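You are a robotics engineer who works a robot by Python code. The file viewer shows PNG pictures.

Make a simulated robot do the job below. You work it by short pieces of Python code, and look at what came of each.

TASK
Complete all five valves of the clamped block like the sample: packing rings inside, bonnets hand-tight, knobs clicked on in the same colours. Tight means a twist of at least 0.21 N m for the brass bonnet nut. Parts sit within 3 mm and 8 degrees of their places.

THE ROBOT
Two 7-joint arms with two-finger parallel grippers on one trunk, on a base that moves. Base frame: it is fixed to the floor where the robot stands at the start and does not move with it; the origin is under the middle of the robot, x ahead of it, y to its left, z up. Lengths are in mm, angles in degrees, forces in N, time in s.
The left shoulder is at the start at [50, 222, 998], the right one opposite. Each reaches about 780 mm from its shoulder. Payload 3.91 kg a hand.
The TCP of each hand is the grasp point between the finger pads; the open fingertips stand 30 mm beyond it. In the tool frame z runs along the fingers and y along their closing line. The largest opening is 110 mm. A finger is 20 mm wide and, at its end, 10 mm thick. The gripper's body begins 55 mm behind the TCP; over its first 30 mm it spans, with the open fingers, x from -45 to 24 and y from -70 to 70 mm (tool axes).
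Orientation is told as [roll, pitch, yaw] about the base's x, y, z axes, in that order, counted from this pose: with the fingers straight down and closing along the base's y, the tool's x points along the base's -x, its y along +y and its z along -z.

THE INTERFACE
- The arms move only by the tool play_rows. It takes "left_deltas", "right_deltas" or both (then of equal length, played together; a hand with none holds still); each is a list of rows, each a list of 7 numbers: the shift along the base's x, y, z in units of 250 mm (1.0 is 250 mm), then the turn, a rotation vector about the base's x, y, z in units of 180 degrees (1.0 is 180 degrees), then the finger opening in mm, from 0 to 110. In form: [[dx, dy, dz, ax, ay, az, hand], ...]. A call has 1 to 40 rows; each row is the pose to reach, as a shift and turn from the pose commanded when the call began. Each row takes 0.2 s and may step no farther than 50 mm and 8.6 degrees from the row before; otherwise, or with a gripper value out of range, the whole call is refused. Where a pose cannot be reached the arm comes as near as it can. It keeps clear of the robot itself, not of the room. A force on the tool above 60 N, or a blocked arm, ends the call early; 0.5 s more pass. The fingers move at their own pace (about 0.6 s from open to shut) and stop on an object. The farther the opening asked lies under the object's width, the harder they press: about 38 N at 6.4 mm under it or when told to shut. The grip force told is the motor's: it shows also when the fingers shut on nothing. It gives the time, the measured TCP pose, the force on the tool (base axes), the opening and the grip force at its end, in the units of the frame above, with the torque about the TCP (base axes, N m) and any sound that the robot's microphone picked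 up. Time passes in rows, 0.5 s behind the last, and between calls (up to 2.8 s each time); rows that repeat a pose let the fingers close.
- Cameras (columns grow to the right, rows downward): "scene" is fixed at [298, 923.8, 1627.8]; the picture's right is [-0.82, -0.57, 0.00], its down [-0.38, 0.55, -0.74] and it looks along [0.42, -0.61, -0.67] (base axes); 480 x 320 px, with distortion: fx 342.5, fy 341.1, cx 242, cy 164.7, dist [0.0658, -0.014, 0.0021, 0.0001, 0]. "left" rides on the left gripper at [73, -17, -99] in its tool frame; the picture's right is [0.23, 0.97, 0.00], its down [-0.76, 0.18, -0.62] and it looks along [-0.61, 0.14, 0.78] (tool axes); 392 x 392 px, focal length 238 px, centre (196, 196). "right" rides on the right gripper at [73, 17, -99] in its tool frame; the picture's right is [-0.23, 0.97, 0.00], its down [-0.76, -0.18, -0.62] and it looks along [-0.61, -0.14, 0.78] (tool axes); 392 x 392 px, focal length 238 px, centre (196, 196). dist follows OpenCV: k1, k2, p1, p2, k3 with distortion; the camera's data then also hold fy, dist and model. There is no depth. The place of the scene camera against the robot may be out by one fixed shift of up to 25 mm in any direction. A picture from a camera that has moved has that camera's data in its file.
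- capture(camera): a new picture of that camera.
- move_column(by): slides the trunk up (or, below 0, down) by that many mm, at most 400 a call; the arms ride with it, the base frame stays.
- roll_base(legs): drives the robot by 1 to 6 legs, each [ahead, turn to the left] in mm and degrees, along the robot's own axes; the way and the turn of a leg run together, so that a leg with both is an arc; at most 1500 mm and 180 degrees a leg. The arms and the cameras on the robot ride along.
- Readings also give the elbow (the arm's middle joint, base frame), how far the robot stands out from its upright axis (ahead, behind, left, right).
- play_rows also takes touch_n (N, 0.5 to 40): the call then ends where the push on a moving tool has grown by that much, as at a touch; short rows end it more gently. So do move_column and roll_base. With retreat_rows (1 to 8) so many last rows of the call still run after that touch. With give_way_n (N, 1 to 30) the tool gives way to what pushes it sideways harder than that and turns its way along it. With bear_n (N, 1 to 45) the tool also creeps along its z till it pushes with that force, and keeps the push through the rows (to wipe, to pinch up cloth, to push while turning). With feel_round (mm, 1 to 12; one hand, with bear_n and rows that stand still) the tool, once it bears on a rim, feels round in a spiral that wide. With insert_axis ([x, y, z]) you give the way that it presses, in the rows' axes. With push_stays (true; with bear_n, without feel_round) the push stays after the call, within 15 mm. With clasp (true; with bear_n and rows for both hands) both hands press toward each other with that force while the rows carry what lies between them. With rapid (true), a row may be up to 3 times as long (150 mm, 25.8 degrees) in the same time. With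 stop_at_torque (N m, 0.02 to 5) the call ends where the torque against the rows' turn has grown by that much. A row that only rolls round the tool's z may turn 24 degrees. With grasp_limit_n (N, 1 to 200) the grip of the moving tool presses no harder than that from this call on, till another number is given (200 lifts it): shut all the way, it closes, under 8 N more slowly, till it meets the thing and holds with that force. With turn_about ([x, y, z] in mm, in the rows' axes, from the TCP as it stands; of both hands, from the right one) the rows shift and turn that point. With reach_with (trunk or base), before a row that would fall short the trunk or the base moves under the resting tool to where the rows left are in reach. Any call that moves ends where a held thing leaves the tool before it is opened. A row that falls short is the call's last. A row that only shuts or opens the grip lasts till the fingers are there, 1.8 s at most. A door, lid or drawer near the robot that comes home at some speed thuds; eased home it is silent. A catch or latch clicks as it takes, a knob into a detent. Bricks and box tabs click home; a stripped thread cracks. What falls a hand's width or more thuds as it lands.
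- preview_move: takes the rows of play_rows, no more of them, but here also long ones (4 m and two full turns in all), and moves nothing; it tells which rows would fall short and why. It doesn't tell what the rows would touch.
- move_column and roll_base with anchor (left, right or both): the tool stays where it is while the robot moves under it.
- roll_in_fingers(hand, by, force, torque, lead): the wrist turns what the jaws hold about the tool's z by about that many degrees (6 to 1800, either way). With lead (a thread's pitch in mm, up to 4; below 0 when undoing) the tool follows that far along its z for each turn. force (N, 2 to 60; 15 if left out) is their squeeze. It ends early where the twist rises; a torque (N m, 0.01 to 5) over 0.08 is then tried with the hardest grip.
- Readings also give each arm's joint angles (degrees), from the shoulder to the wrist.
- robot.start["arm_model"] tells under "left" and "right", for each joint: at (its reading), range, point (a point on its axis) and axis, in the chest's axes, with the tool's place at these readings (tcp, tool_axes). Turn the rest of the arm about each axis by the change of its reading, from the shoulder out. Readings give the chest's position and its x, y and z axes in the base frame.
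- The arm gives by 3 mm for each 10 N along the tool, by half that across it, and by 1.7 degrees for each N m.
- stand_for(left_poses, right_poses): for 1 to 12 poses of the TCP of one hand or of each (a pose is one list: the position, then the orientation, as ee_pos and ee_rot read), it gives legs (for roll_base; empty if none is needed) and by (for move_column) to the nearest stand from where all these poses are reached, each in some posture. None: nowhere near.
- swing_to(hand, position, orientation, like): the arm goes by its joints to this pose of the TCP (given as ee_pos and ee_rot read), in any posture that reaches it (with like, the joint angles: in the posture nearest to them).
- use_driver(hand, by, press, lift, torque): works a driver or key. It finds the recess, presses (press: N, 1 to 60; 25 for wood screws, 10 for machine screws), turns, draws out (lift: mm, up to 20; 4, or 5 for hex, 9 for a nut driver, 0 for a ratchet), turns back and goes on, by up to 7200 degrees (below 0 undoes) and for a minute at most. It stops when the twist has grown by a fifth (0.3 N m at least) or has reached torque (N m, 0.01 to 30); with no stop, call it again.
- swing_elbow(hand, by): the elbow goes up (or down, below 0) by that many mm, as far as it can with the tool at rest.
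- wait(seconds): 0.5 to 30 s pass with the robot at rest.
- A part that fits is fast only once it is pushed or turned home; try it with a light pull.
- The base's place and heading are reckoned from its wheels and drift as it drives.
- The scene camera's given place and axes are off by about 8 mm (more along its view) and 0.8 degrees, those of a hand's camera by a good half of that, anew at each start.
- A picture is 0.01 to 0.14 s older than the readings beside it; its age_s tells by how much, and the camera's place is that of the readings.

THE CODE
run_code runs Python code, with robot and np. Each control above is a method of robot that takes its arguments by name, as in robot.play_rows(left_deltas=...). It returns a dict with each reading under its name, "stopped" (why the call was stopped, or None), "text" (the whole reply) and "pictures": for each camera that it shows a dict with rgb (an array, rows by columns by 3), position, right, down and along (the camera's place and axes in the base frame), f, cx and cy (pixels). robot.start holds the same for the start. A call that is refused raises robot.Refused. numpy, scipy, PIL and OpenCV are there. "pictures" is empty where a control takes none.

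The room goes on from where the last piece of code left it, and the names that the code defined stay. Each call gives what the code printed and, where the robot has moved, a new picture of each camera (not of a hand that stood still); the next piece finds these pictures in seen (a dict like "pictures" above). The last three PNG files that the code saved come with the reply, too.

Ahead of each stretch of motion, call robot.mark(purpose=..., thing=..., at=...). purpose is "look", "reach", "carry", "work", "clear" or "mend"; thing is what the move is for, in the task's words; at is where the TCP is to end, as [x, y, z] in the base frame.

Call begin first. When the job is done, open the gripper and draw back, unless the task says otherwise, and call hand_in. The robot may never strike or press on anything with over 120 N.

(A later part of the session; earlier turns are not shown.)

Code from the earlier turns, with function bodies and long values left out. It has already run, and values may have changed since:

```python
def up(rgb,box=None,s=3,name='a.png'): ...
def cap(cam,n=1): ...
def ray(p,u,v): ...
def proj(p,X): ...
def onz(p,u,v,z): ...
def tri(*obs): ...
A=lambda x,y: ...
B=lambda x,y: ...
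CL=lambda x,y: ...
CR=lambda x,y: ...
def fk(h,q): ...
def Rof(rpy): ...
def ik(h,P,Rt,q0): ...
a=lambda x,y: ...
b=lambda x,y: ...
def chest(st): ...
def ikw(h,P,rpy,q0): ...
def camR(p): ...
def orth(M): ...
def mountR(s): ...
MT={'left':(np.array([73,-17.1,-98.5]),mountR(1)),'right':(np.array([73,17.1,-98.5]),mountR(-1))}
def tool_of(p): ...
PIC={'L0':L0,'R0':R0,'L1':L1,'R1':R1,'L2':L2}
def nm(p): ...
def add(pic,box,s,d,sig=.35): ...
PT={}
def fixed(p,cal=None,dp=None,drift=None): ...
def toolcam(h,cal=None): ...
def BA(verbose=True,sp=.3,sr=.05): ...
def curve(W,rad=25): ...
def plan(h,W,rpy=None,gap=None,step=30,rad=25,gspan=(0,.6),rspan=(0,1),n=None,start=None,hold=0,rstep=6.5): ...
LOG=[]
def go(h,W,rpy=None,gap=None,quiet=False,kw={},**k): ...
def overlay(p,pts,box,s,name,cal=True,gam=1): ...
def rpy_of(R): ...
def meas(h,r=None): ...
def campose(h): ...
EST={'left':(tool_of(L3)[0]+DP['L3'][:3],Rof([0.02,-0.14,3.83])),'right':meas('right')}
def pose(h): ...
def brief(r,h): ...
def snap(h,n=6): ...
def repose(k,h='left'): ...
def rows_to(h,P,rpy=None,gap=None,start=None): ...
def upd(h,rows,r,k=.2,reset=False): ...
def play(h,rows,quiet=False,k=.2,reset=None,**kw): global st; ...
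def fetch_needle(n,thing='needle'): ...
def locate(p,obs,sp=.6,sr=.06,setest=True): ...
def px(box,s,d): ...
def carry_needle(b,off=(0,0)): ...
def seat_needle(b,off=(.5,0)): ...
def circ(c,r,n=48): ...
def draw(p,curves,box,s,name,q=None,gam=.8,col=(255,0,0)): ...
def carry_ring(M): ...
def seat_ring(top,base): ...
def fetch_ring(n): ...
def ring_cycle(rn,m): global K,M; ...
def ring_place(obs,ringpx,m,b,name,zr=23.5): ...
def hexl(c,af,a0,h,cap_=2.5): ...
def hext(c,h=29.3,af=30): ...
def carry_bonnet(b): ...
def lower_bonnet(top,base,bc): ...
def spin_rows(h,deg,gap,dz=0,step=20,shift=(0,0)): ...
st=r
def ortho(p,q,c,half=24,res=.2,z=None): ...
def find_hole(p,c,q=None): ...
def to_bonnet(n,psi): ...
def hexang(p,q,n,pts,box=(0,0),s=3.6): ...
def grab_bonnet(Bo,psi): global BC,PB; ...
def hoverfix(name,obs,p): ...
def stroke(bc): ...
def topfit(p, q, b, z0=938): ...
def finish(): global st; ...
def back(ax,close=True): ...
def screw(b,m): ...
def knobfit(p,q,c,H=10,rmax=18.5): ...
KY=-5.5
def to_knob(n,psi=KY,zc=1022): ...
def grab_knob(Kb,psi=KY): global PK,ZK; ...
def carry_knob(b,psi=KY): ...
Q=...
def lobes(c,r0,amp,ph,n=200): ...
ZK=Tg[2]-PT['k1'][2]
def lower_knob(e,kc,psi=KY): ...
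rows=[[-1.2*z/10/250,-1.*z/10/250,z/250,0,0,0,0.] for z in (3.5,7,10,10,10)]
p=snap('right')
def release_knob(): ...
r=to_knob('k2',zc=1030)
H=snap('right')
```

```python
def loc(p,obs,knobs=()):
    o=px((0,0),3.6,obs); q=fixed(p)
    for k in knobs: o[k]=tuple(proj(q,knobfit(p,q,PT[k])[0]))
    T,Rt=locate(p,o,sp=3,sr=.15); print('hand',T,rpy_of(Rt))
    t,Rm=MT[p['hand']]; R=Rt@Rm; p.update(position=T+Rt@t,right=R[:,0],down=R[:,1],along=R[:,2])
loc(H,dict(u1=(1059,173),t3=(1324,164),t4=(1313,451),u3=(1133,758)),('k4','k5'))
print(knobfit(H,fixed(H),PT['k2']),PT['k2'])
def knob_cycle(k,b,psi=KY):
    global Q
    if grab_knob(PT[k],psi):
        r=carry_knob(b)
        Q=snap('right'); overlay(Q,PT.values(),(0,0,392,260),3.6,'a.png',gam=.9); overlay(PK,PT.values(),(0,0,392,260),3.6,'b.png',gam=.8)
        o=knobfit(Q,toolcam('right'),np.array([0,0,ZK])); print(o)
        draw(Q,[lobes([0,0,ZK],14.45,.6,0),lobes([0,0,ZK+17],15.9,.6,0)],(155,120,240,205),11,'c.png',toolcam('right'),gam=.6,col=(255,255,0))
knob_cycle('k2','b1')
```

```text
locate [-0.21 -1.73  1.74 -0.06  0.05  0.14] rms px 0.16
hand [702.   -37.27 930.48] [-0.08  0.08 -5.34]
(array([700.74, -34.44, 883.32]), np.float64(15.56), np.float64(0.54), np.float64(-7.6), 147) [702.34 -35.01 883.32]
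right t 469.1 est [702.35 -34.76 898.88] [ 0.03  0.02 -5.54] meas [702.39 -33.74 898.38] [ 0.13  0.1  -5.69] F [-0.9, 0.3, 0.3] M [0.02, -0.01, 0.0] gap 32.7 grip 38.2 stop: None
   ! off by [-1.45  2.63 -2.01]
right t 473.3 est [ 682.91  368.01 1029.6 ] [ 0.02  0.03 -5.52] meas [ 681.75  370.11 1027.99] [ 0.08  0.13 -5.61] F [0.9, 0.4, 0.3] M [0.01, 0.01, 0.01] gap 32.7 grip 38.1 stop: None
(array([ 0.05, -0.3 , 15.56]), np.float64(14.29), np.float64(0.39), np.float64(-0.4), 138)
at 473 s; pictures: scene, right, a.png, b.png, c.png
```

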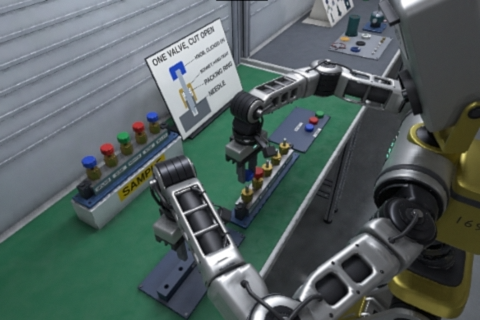

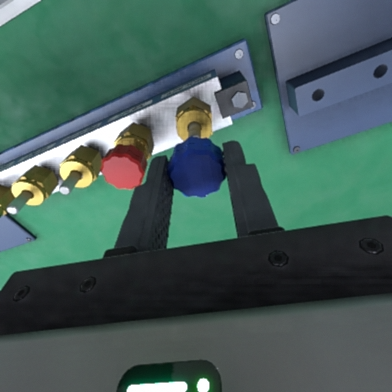

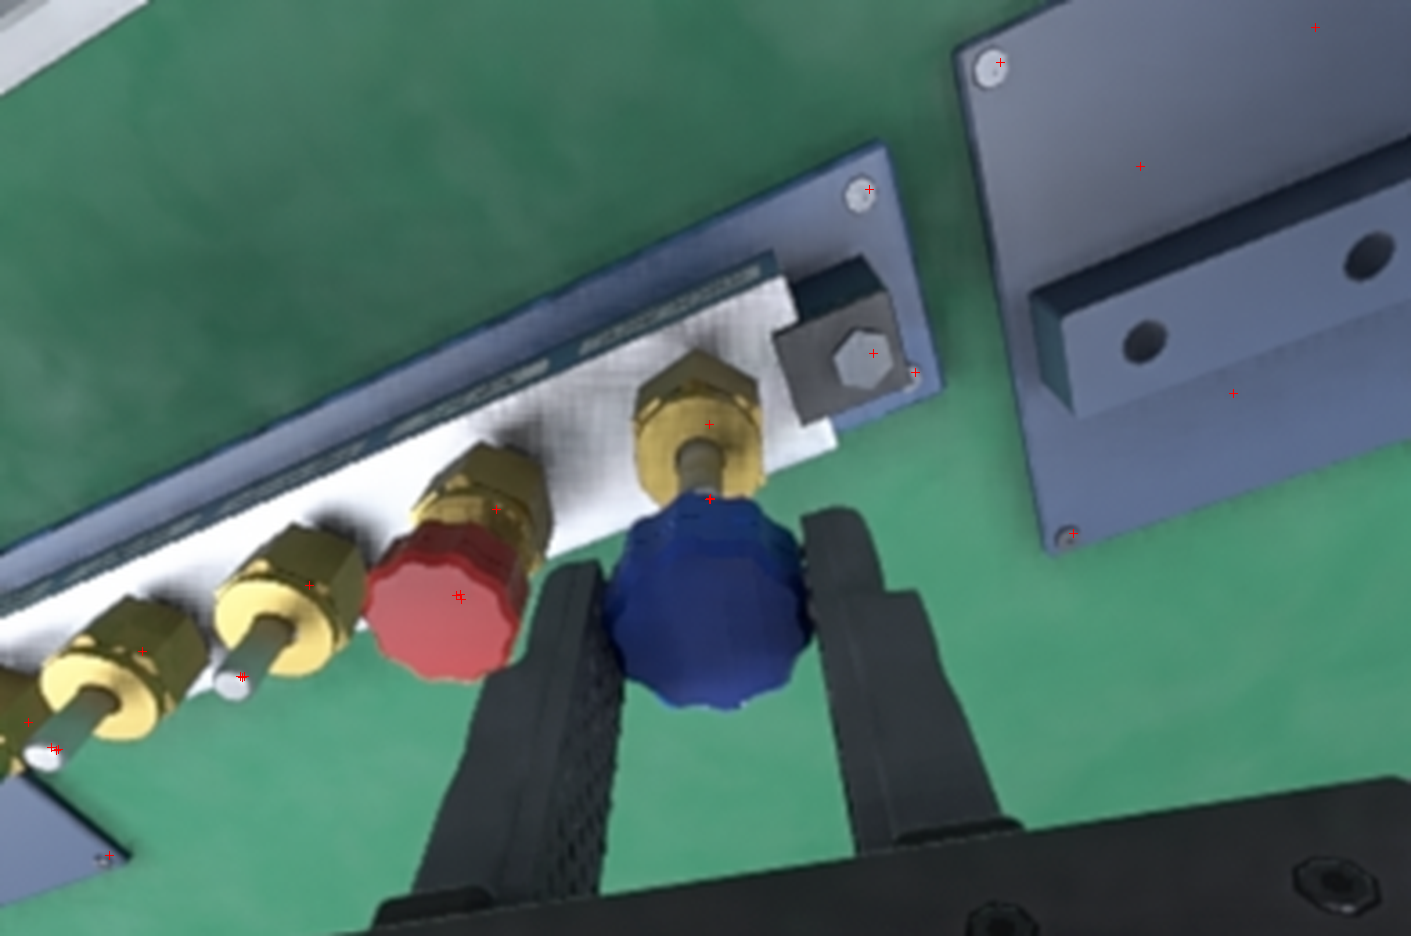

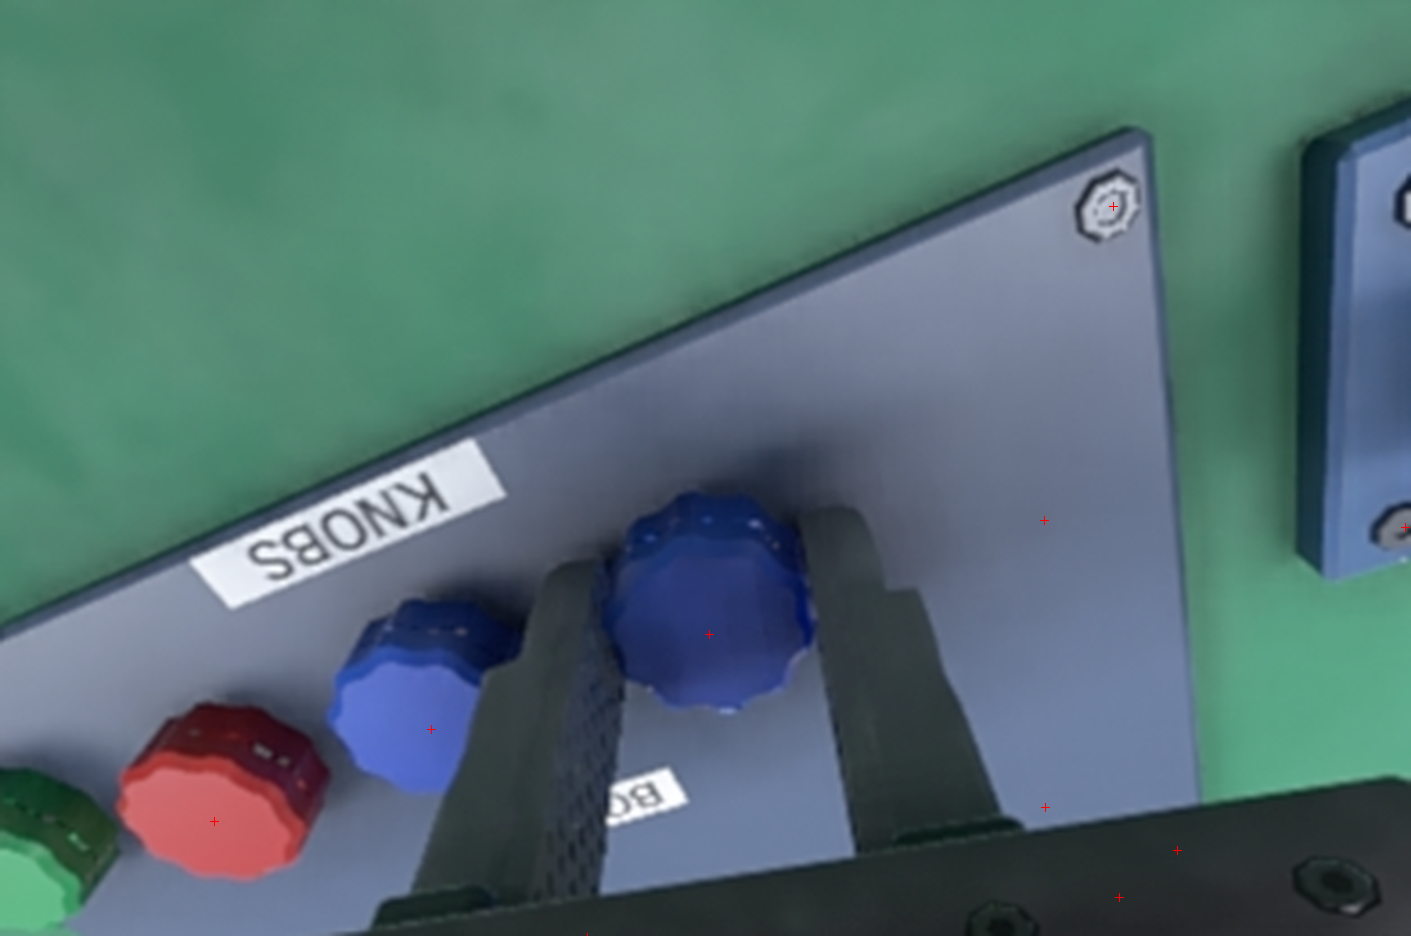

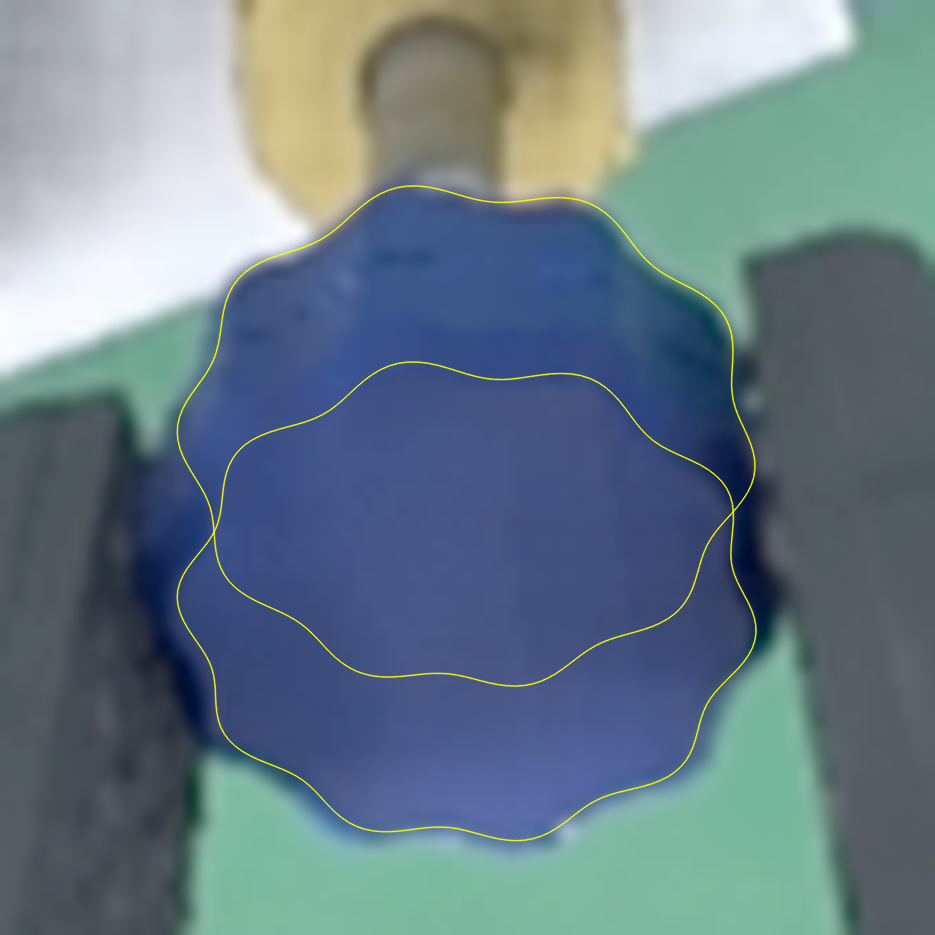

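```python
loc(Q,dict(t1=(861,195),s1=(991,69),s2=(1068,537),clampL=(863,359),e3=(234,685),e4=(44,757),u3=(104,860)))
print('red knob top',knobfit(Q,fixed(Q),np.r_[PT['e2'][:2],971.7]))
def fit_knob(e,kc):
    d=lower_knob(e,kc)
    if d<1.8: print('not on the needle'); return False
    T=EST['right'][0]; F=np.array(st['right_wrist_force']); sh=np.clip(F[:2]*.2,-1,1)*(np.abs(F[:2])>1.2)
    robot.mark(purpose='work',thing='knob',at=[float(T[0]),float(T[1]),987])
    r=play('right',[[float(sh[0]/250),float(sh[1]/250),0,0,0,0,0.]]*7,bear_n=20)
    snapd='snap' in r['text'] or 'click' in r['text'] or 'snap' in LOG[-2]
    z1=EST['right'][0][2]; up_=r['right_wrist_force'][2]*.44+2.3
    if not snapd: print('no snap heard'); return False
    r=play('right',[[0,0,float(up_*f/250),0,0,0,0.] for f in (.35,.7,1,1)],reset=True)
    print('depth',round(963.3+kc[2]+17-z1,1),'pull',r['right_wrist_force'][2],'rose',round(EST['right'][0][2]-z1,1))
    return r['right_wrist_force'][2]<-2.5
ok=fit_knob('e1',np.array([-.2,-.2,ZK])); print(ok)
p=snap('right'); overlay(p,PT.values(),(0,0,392,260),3.6,'a.png',gam=.8)
```

```text
locate [-0.8   2.04 -1.17  0.12 -0.06 -0.12] rms px 0.22
hand [ 682.11  370.05 1028.43] [ 0.14 -0.02 -5.65]
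red knob top (array([686.79, 307.32, 971.7 ]), np.float64(14.28), np.float64(0.56), np.float64(-5.7), 160)
right t 476.0 est [682.98 367.57 993.24] [ 0.04  0.03 -5.53] meas [683.45 366.7  993.24] [ 0.22  0.16 -5.64] F [-1.1, 1.8, 1.1] M [0.04, -0.01, 0.02] gap 32.7 grip 38.8 stop: stopped in row 11 (right hand): the force on the tool changed by as much as was asked; the commanded pose now lies on the row's line, as far along as the tool got
needle in knob by 2.6
right t 477.6 est [683.64 367.78 985.59] [ 0.36 -0.13 -5.76] meas [683.64 367.78 985.59] [ 0.36 -0.13 -5.76] F [0.8, 5.3, 20.4] M [-0.16, 0.14, 0.0] gap 32.7 grip 37.8 stop: None
   > heard: snap
right t 478.5 est [683.4  367.99 986.14] [ 0.26  0.01 -5.65] meas [683.4  367.99 986.14] [ 0.26  0.01 -5.65] F [-1.8, 5.3, -3.9] M [0.11, -0.01, -0.03] gap 32.7 grip 38.0 stop: None
depth 10.3 pull -3.9 rose 0.6
True
at 479 s; pictures: scene, right, a.png
```

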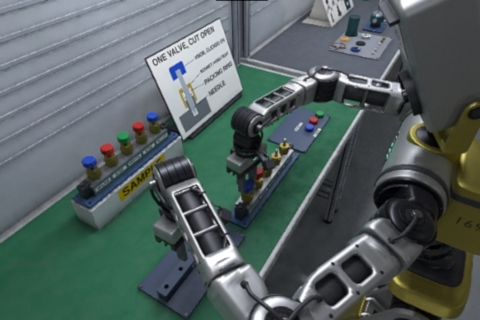

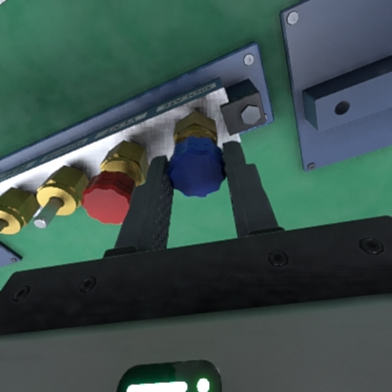

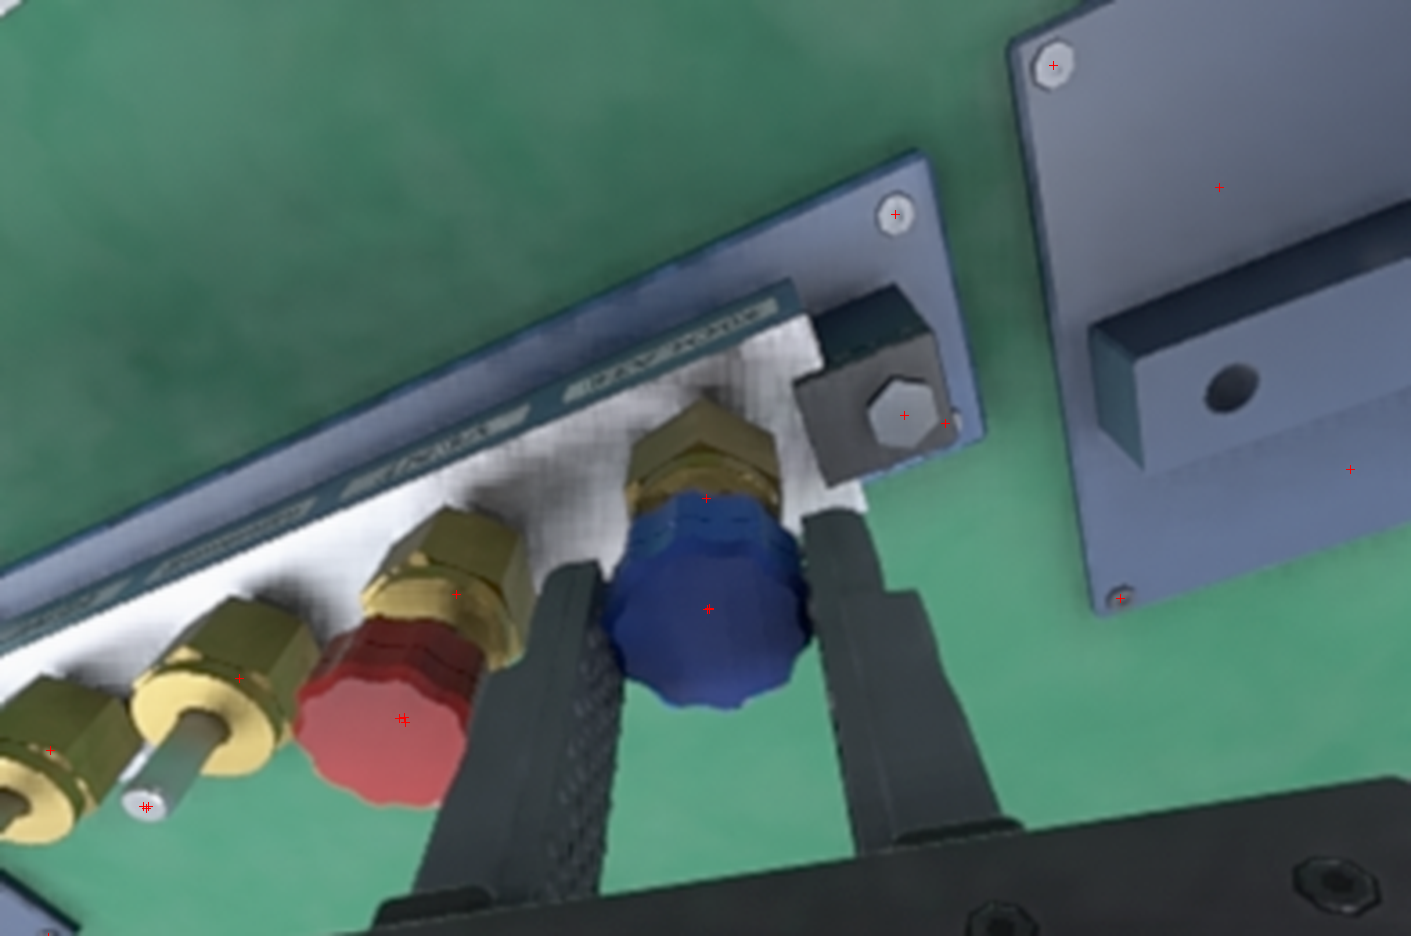

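```python
def release_knob():
    T,Rt=EST['right']; F=np.array(st['right_wrist_force'])
    robot.mark(purpose='clear',thing='knob',at=[float(T[0]),float(T[1]),1022])
    play('right',[[0,0,0,0,0,0,42.]],quiet=True,k=0); EST['right']=(T-F*[.2,.25,.44],Rt)
release_knob()
r=to_knob('k3',zc=1030)
H=snap('right'); overlay(H,PT.values(),(0,0,392,260),3.6,'a.png',gam=.8)
for k in ('k3','k4','k5'): print(k,PT[k],*knobfit(H,fixed(H),PT[k]))
```

```text
right t 484.4 est [705.39 -86.98 927.8 ] [-0.01  0.01 -5.52] meas [704.89 -87.46 927.02] [-0.04  0.03 -5.59] F [0.2, 0.0, 0.1] M [0.01, -0.01, -0.01] gap 40.8 grip 0.2 stop: None
k3 [705.51 -86.86 883.32] [705.99 -86.62 883.32] 15.63 0.13 -8.1 173
k4 [ 712.41 -137.35  883.33] [ 713.39 -138.27  883.33] 14.08 0.59 -9.4 84
k5 [ 711.77 -190.65  883.32] [ 713.4  -191.99  883.32] 14.73 0.63 -5.5 153
at 484 s; pictures: scene, right, a.png
```

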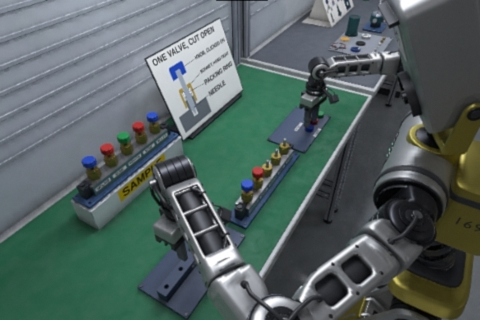

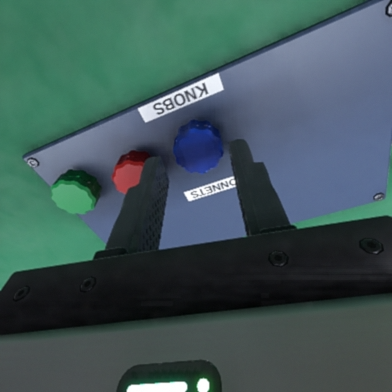

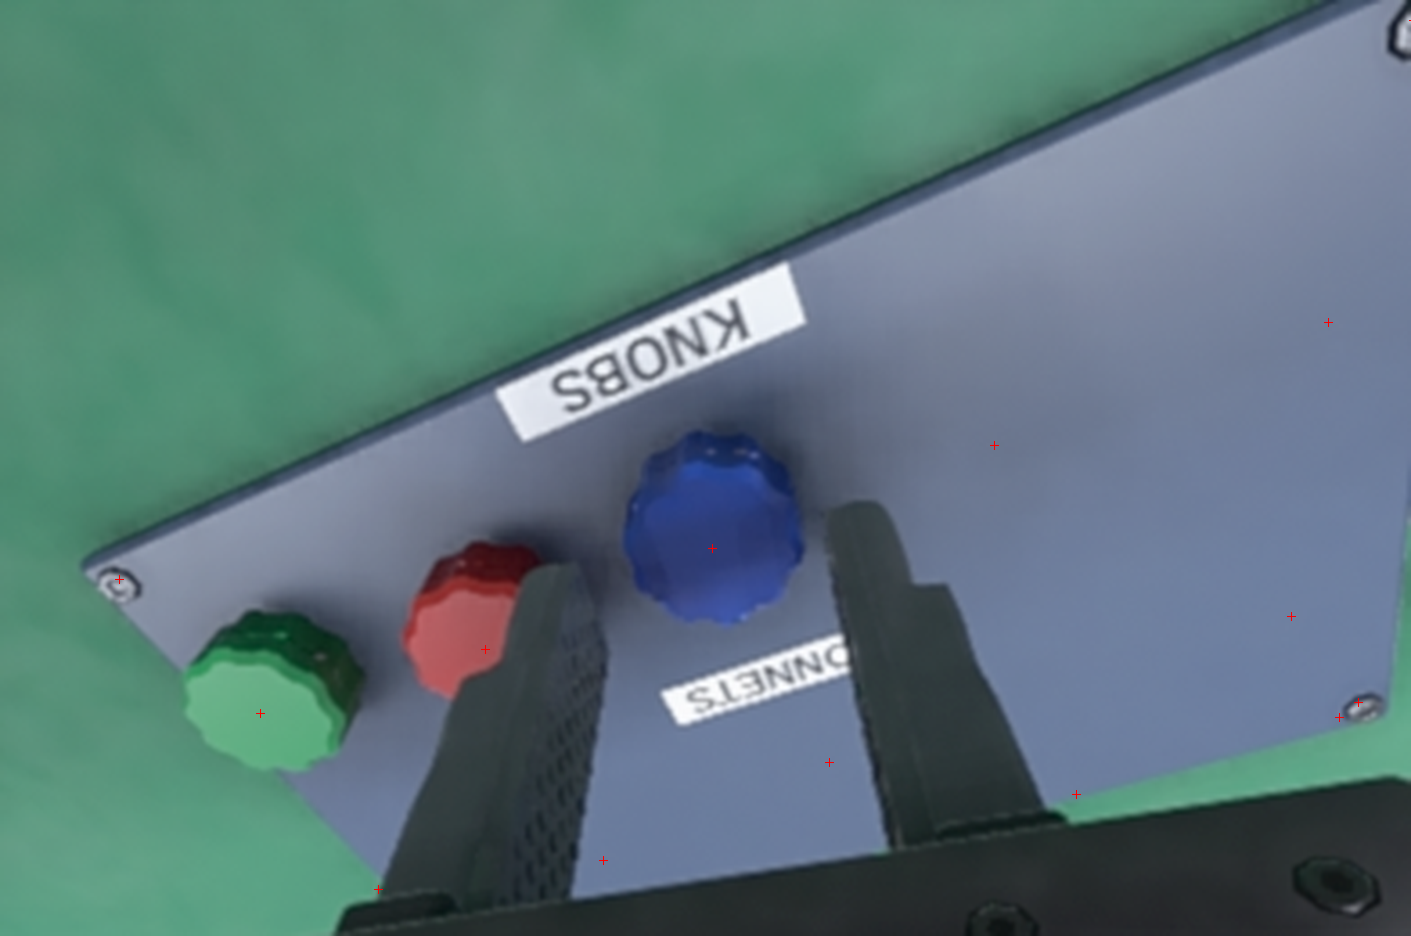

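```python
loc(H,dict(u2=(118,585),u3=(1363,707)),('k5',))
knob_cycle('k3','b5')
```

```text
locate [-0.53 -0.27 -1.59  0.03 -0.01 -0.03] rms px 0.09
hand [704.86 -87.25 926.21] [ 0.02 -0.   -5.55]
right t 486.0 est [705.84 -86.64 898.9 ] [-0.01  0.02 -5.4 ] meas [707.16 -85.79 898.52] [-0.04  0.11 -5.02] F [-0.4, 0.6, 0.2] M [0.01, -0.04, 0.0] gap 32.8 grip 38.5 stop: None
right t 489.1 est [ 697.57  128.14 1030.12] [-0.06  0.03 -5.51] meas [ 697.82  128.6  1030.59] [-0.28  0.14 -5.57] F [-0.1, -0.6, -0.8] M [0.01, 0.0, -0.01] gap 32.8 grip 37.7 stop: None
(array([ 1.82, -0.3 , 15.58]), np.float64(14.13), np.float64(0.55), np.float64(1.5), 134)
at 489 s; pictures: scene, right, a.png, b.png, c.png
```

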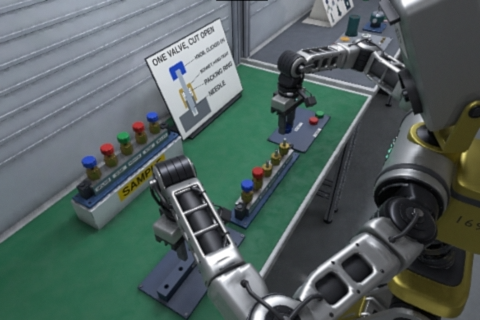

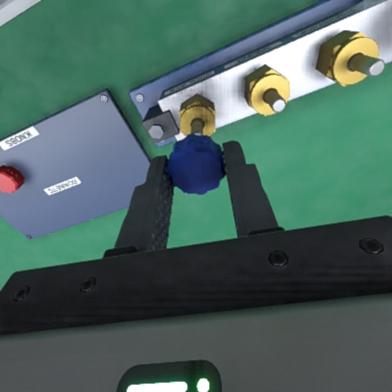

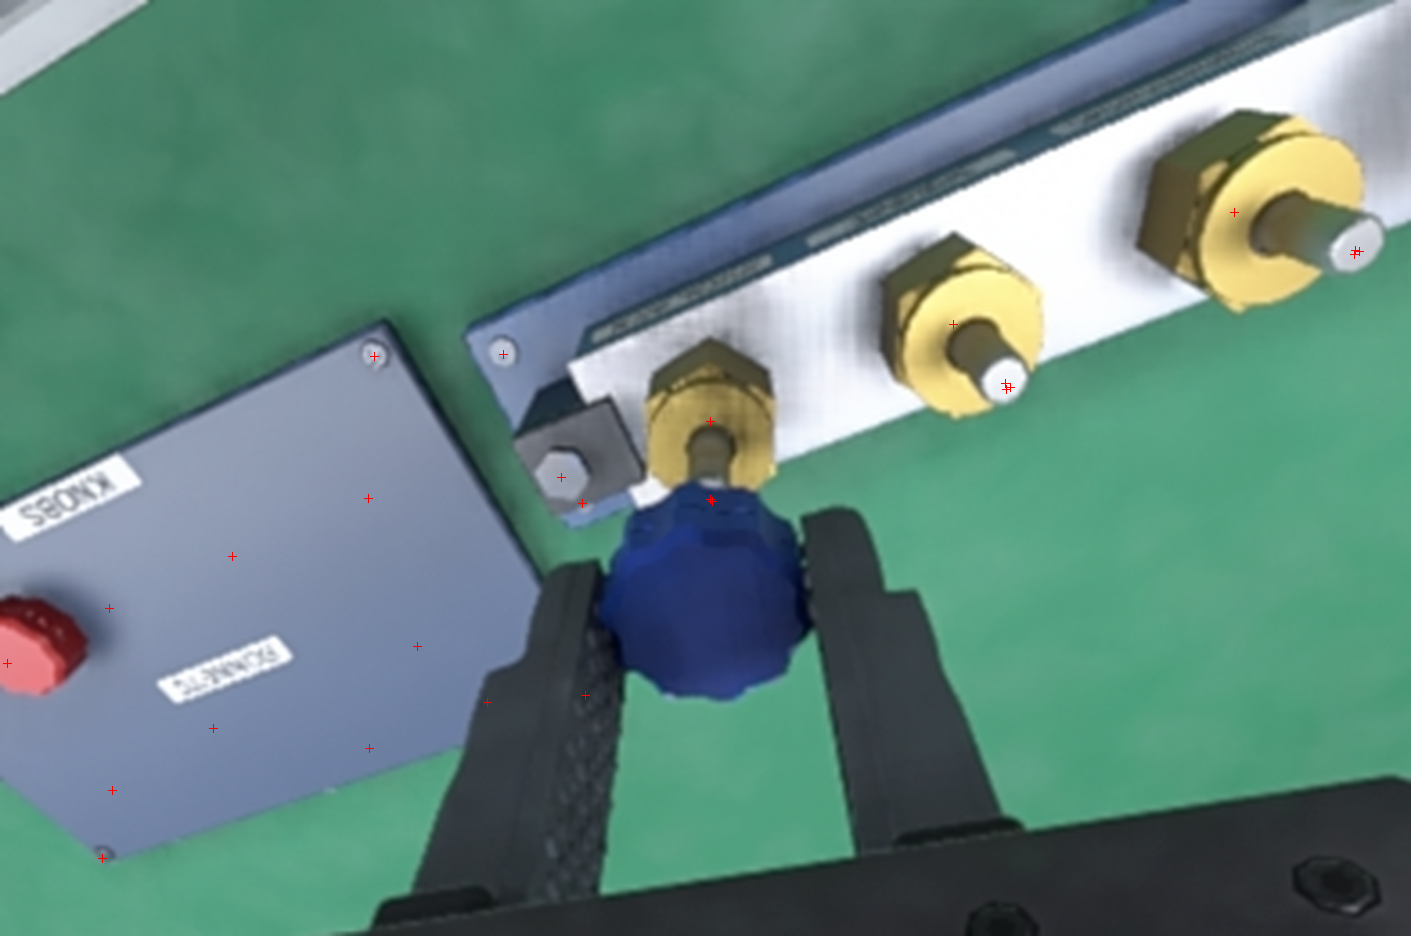

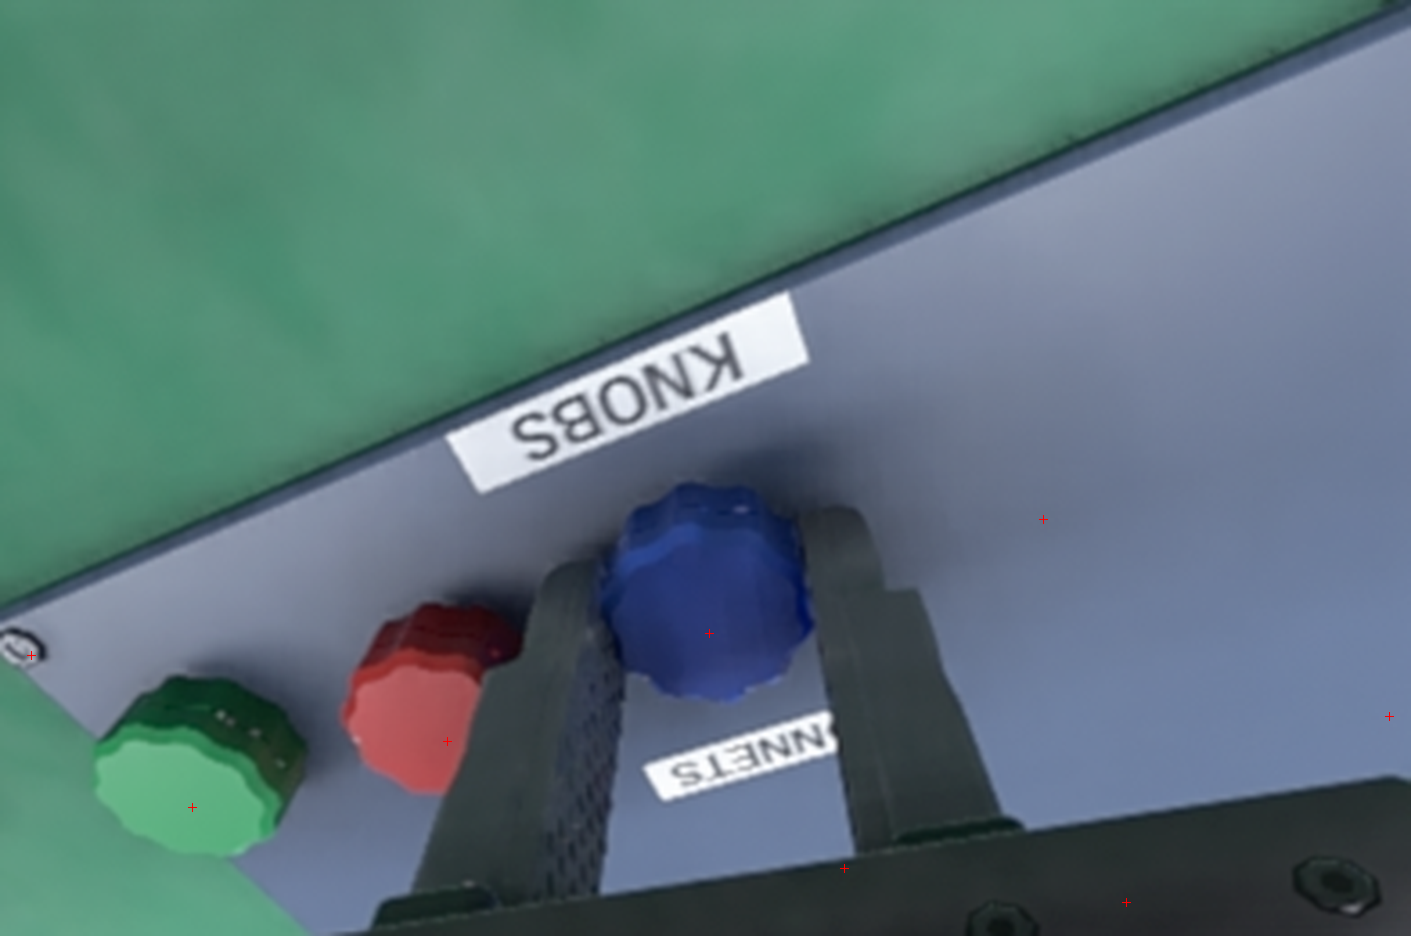

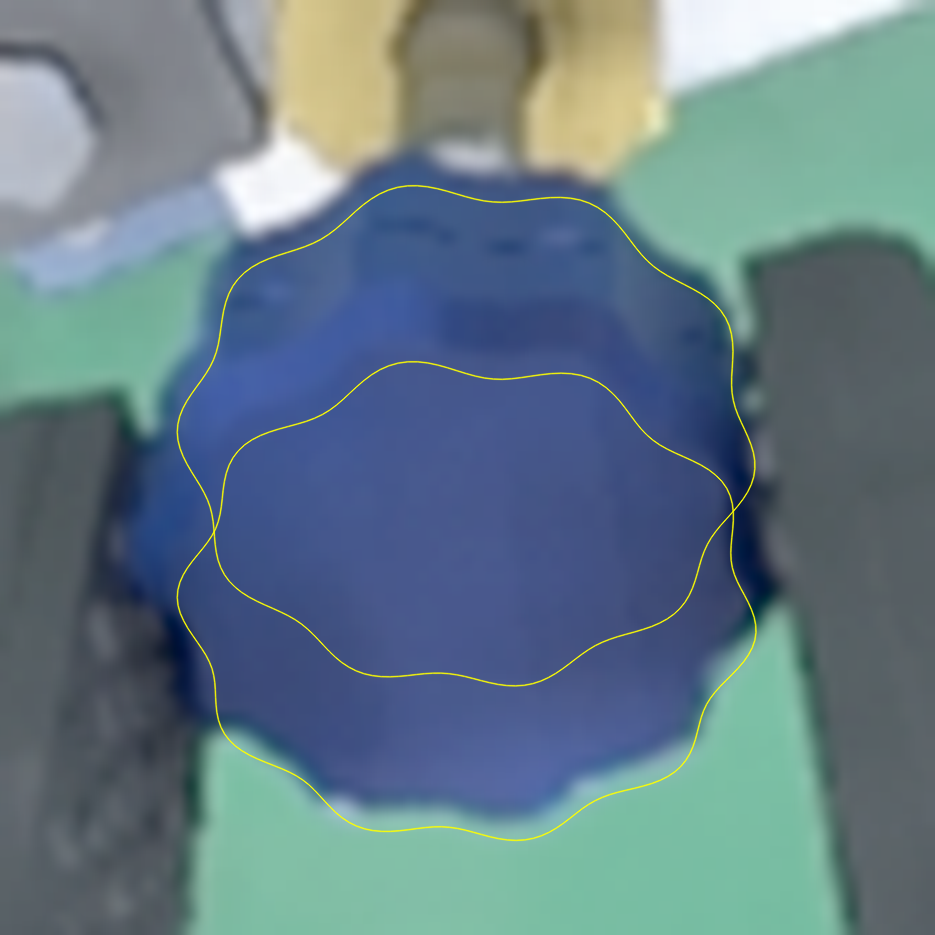

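```python
loc(PK,dict(u2=(18,648)),('k5',)); ZK=EST['right'][0][2]-PT['k3'][2]
o=knobfit(Q,toolcam('right'),np.array([0,0,ZK])); print(ZK,o)
loc(Q,dict(t3=(502,353),u1=(374,354),clampR=(560,475),u4=(104,853),e4=(1004,382),e3=(1356,245)))
ok=fit_knob('e5',o[0]+[-.2,.1,0]); print(ok)
p=snap('right'); overlay(p,PT.values(),(0,0,392,260),3.6,'a.png',gam=.8)
```

```text
locate [ 2.17  0.3  -0.74  0.   -0.01  0.01] rms px 0.03
hand [708.01 -86.34 898.16] [-0.    0.02 -5.39]
14.837627102770853 (array([ 2.28, -0.17, 14.84]), np.float64(14.05), np.float64(0.54), np.float64(1.6), 137)
locate [ 0.45  0.42  0.01 -0.21 -0.05 -0.08] rms px 0.31
hand [ 698.02  128.56 1030.13] [-0.26 -0.04 -5.6 ]
right t 492.4 est [700.13 127.43 987.62] [-0.02  0.03 -5.42] meas [700.25 126.56 987.62] [-0.08  0.13 -5.08] F [-1.8, 0.6, -1.6] M [-0.1, -0.13, -0.02] gap 32.8 grip 38.2 stop: stopped in row 14 (right hand): the force on the tool changed by as much as was asked; the commanded pose now lies on the row's line, as far along as the tool got
   > heard: snap
needle in knob by 7.5
right t 494.0 est [700.19 126.49 987.63] [-0.01  0.03 -5.08] meas [700.19 126.49 987.63] [-0.01  0.03 -5.08] F [-1.5, -2.1, 18.5] M [-0.15, 0.14, 0.01] gap 32.8 grip 37.6 stop: None
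right t 494.9 est [700.21 126.48 987.63] [-0.08  0.12 -5.08] meas [700.21 126.48 987.63] [-0.08  0.12 -5.08] F [-1.2, 0.5, -3.4] M [-0.1, -0.1, -0.01] gap 32.8 grip 38.0 stop: None
depth 7.5 pull -3.4 rose -0.0
True
at 495 s; pictures: scene, right, a.png
```

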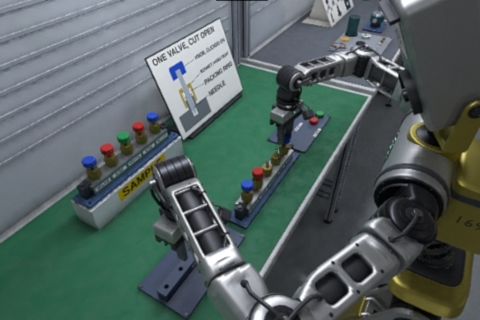

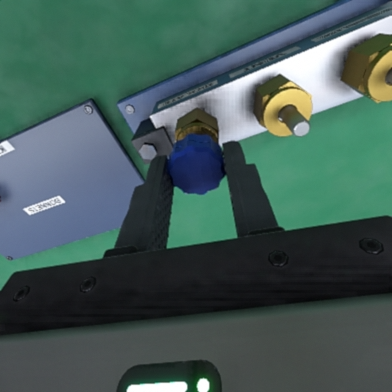

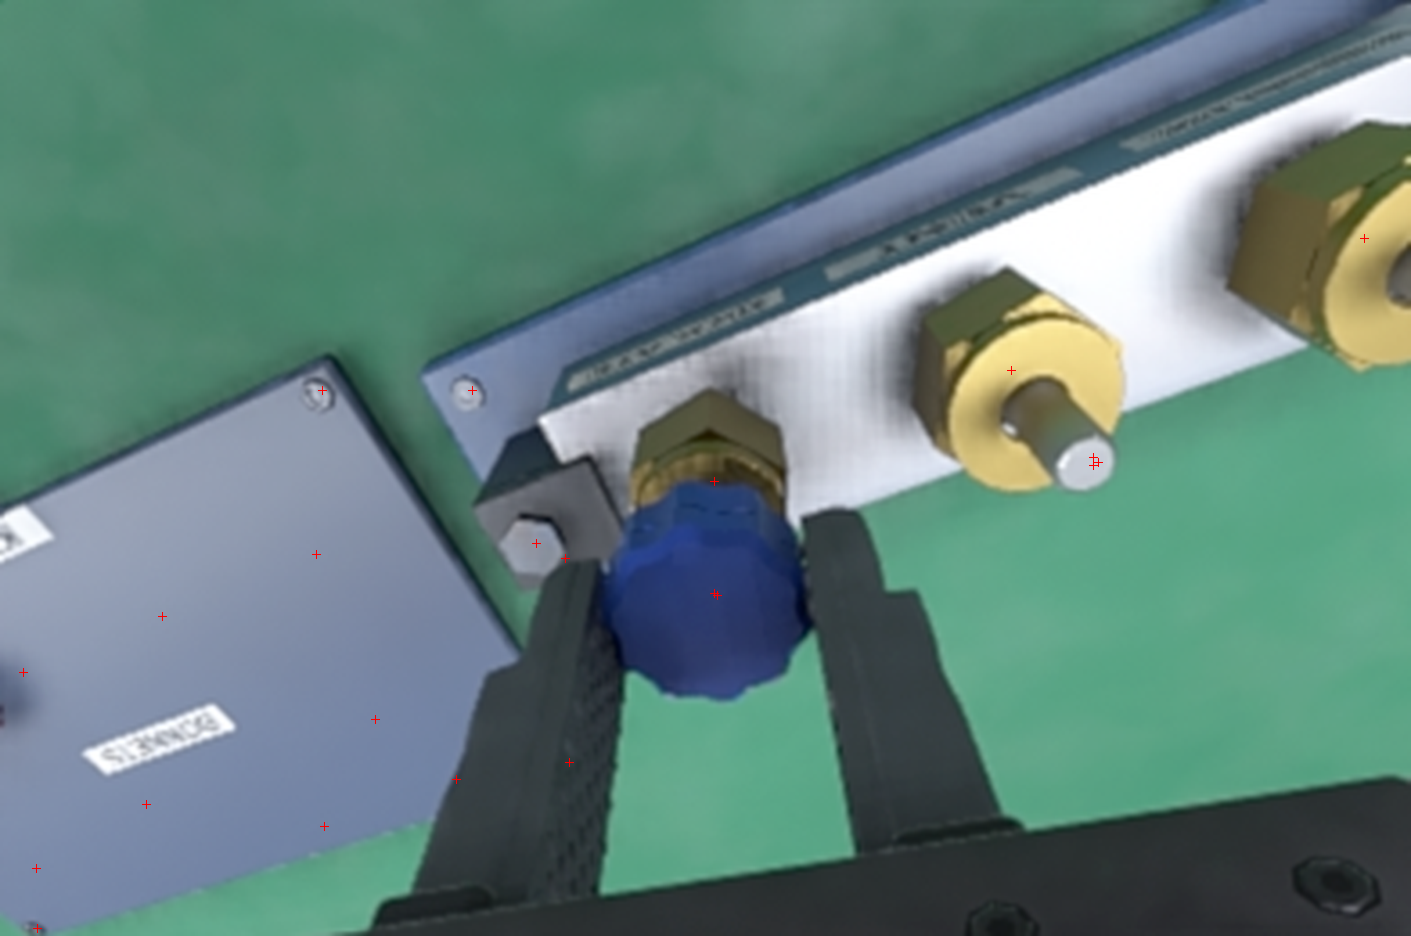

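```python
loc(p,dict(t3=(468,393),u1=(316,395),clampR=(531,546),e4=(1085,463)))
release_knob()
r=to_knob('k4',psi=-8.7,zc=1030)
H=snap('right'); overlay(H,PT.values(),(0,0,392,260),3.6,'a.png',gam=.8)
for k in ('k4','k5'): print(k,PT[k],*knobfit(H,fixed(H),PT[k]))
```

```text
locate [-0.26  1.25 -0.6   0.03 -0.01 -0.02] rms px 0.21
hand [699.95 127.73 987.03] [-0.04  0.12 -5.09]
right t 498.6 est [ 712.4  -137.46  927.96] [ 0.   -0.02 -8.74] meas [ 712.37 -137.87  927.78] [ 0.02 -0.08 -8.9 ] F [0.0, 0.0, 1.2] M [0.02, 0.05, 0.03] gap 40.2 grip 0.0 stop: None
k4 [ 712.41 -137.35  883.33] [ 711.99 -137.54  883.33] 15.58 0.53 -9.3 142
k5 [ 711.77 -190.65  883.32] [ 713.01 -192.13  883.32] 14.68 0.61 -5.6 96
at 499 s; pictures: scene, right, a.png
```

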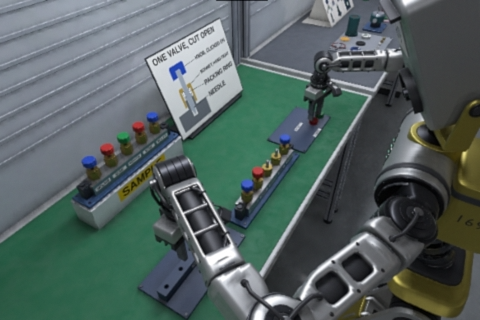

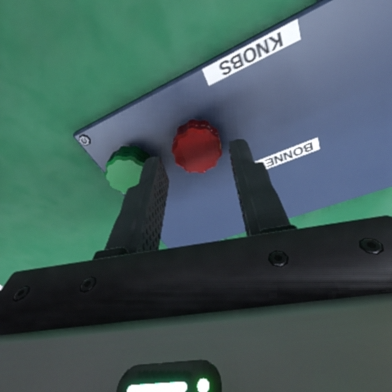

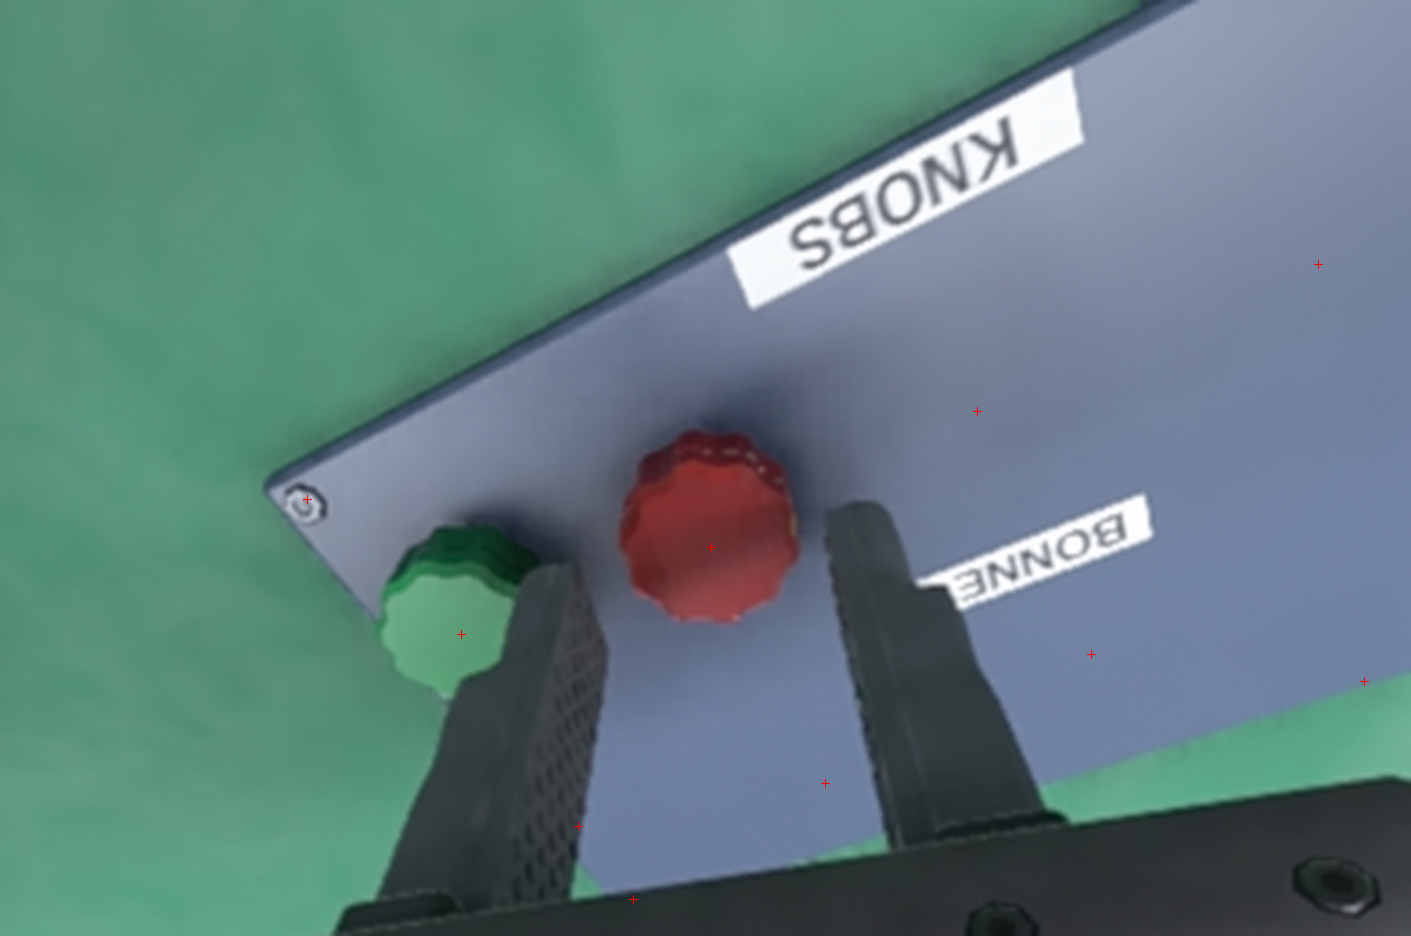

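```python
qa=fixed(PIC['R4'],dp=DP['R4']); qb=fixed(PIC['H2'],dp=DP['H2'])
for n,a1,b1 in (('l1',(358,94),(290,479)),('l2',(419,137),(320,520)),('l3',(306,413),(109,611)),('l4',(254,384),(74,575))):
    Xa=onz(qa,a1[0]/3.6-.5,a1[1]/3.6-.5,866.2); Xb=onz(qb,b1[0]/3.6-.5,b1[1]/3.6-.5,866.2); PT[n]=(Xa+Xb)/2; print(n,Xa,Xb)
loc(H,dict(u2=(305,504),l1=(1073,67),l2=(1084,142),l3=(752,310),l4=(727,246)),('k5',))
knob_cycle('k4','b4',psi=-8.7)
```

```text
l1 [666.6  -60.81 866.2 ] [666.59 -59.87 866.2 ]
l2 [677.01 -59.99 866.2 ] [675.96 -59.4  866.2 ]
l3 [ 680.28 -116.07  866.2 ] [ 679.75 -115.69  866.2 ]
l4 [ 670.07 -116.9   866.2 ] [ 670.17 -116.21  866.2 ]
locate [-0.4   0.96 -0.82 -0.04 -0.   -0.11] rms px 0.49
hand [ 712.   -136.49  927.14] [-0.04 -0.02 -8.85]
right t 500.2 est [ 712.45 -137.53  898.87] [ 0.01 -0.   -8.75] meas [ 712.61 -138.25  898.35] [ 0.03 -0.01 -8.95] F [-0.5, -0.2, 0.1] M [-0.01, 0.03, -0.01] gap 32.8 grip 37.9 stop: None
right t 504.0 est [ 693.96  187.79 1030.19] [-0.    0.01 -5.49] meas [ 693.85  187.21 1030.97] [-0.02  0.04 -5.45] F [0.6, 0.3, 0.1] M [-0.01, -0.03, 0.0] gap 32.8 grip 37.9 stop: None
(array([-0.06, -0.34, 15.54]), np.float64(14.21), np.float64(0.61), np.float64(-0.1), 150)
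at 504 s; pictures: scene, right, a.png, b.png, c.png
```

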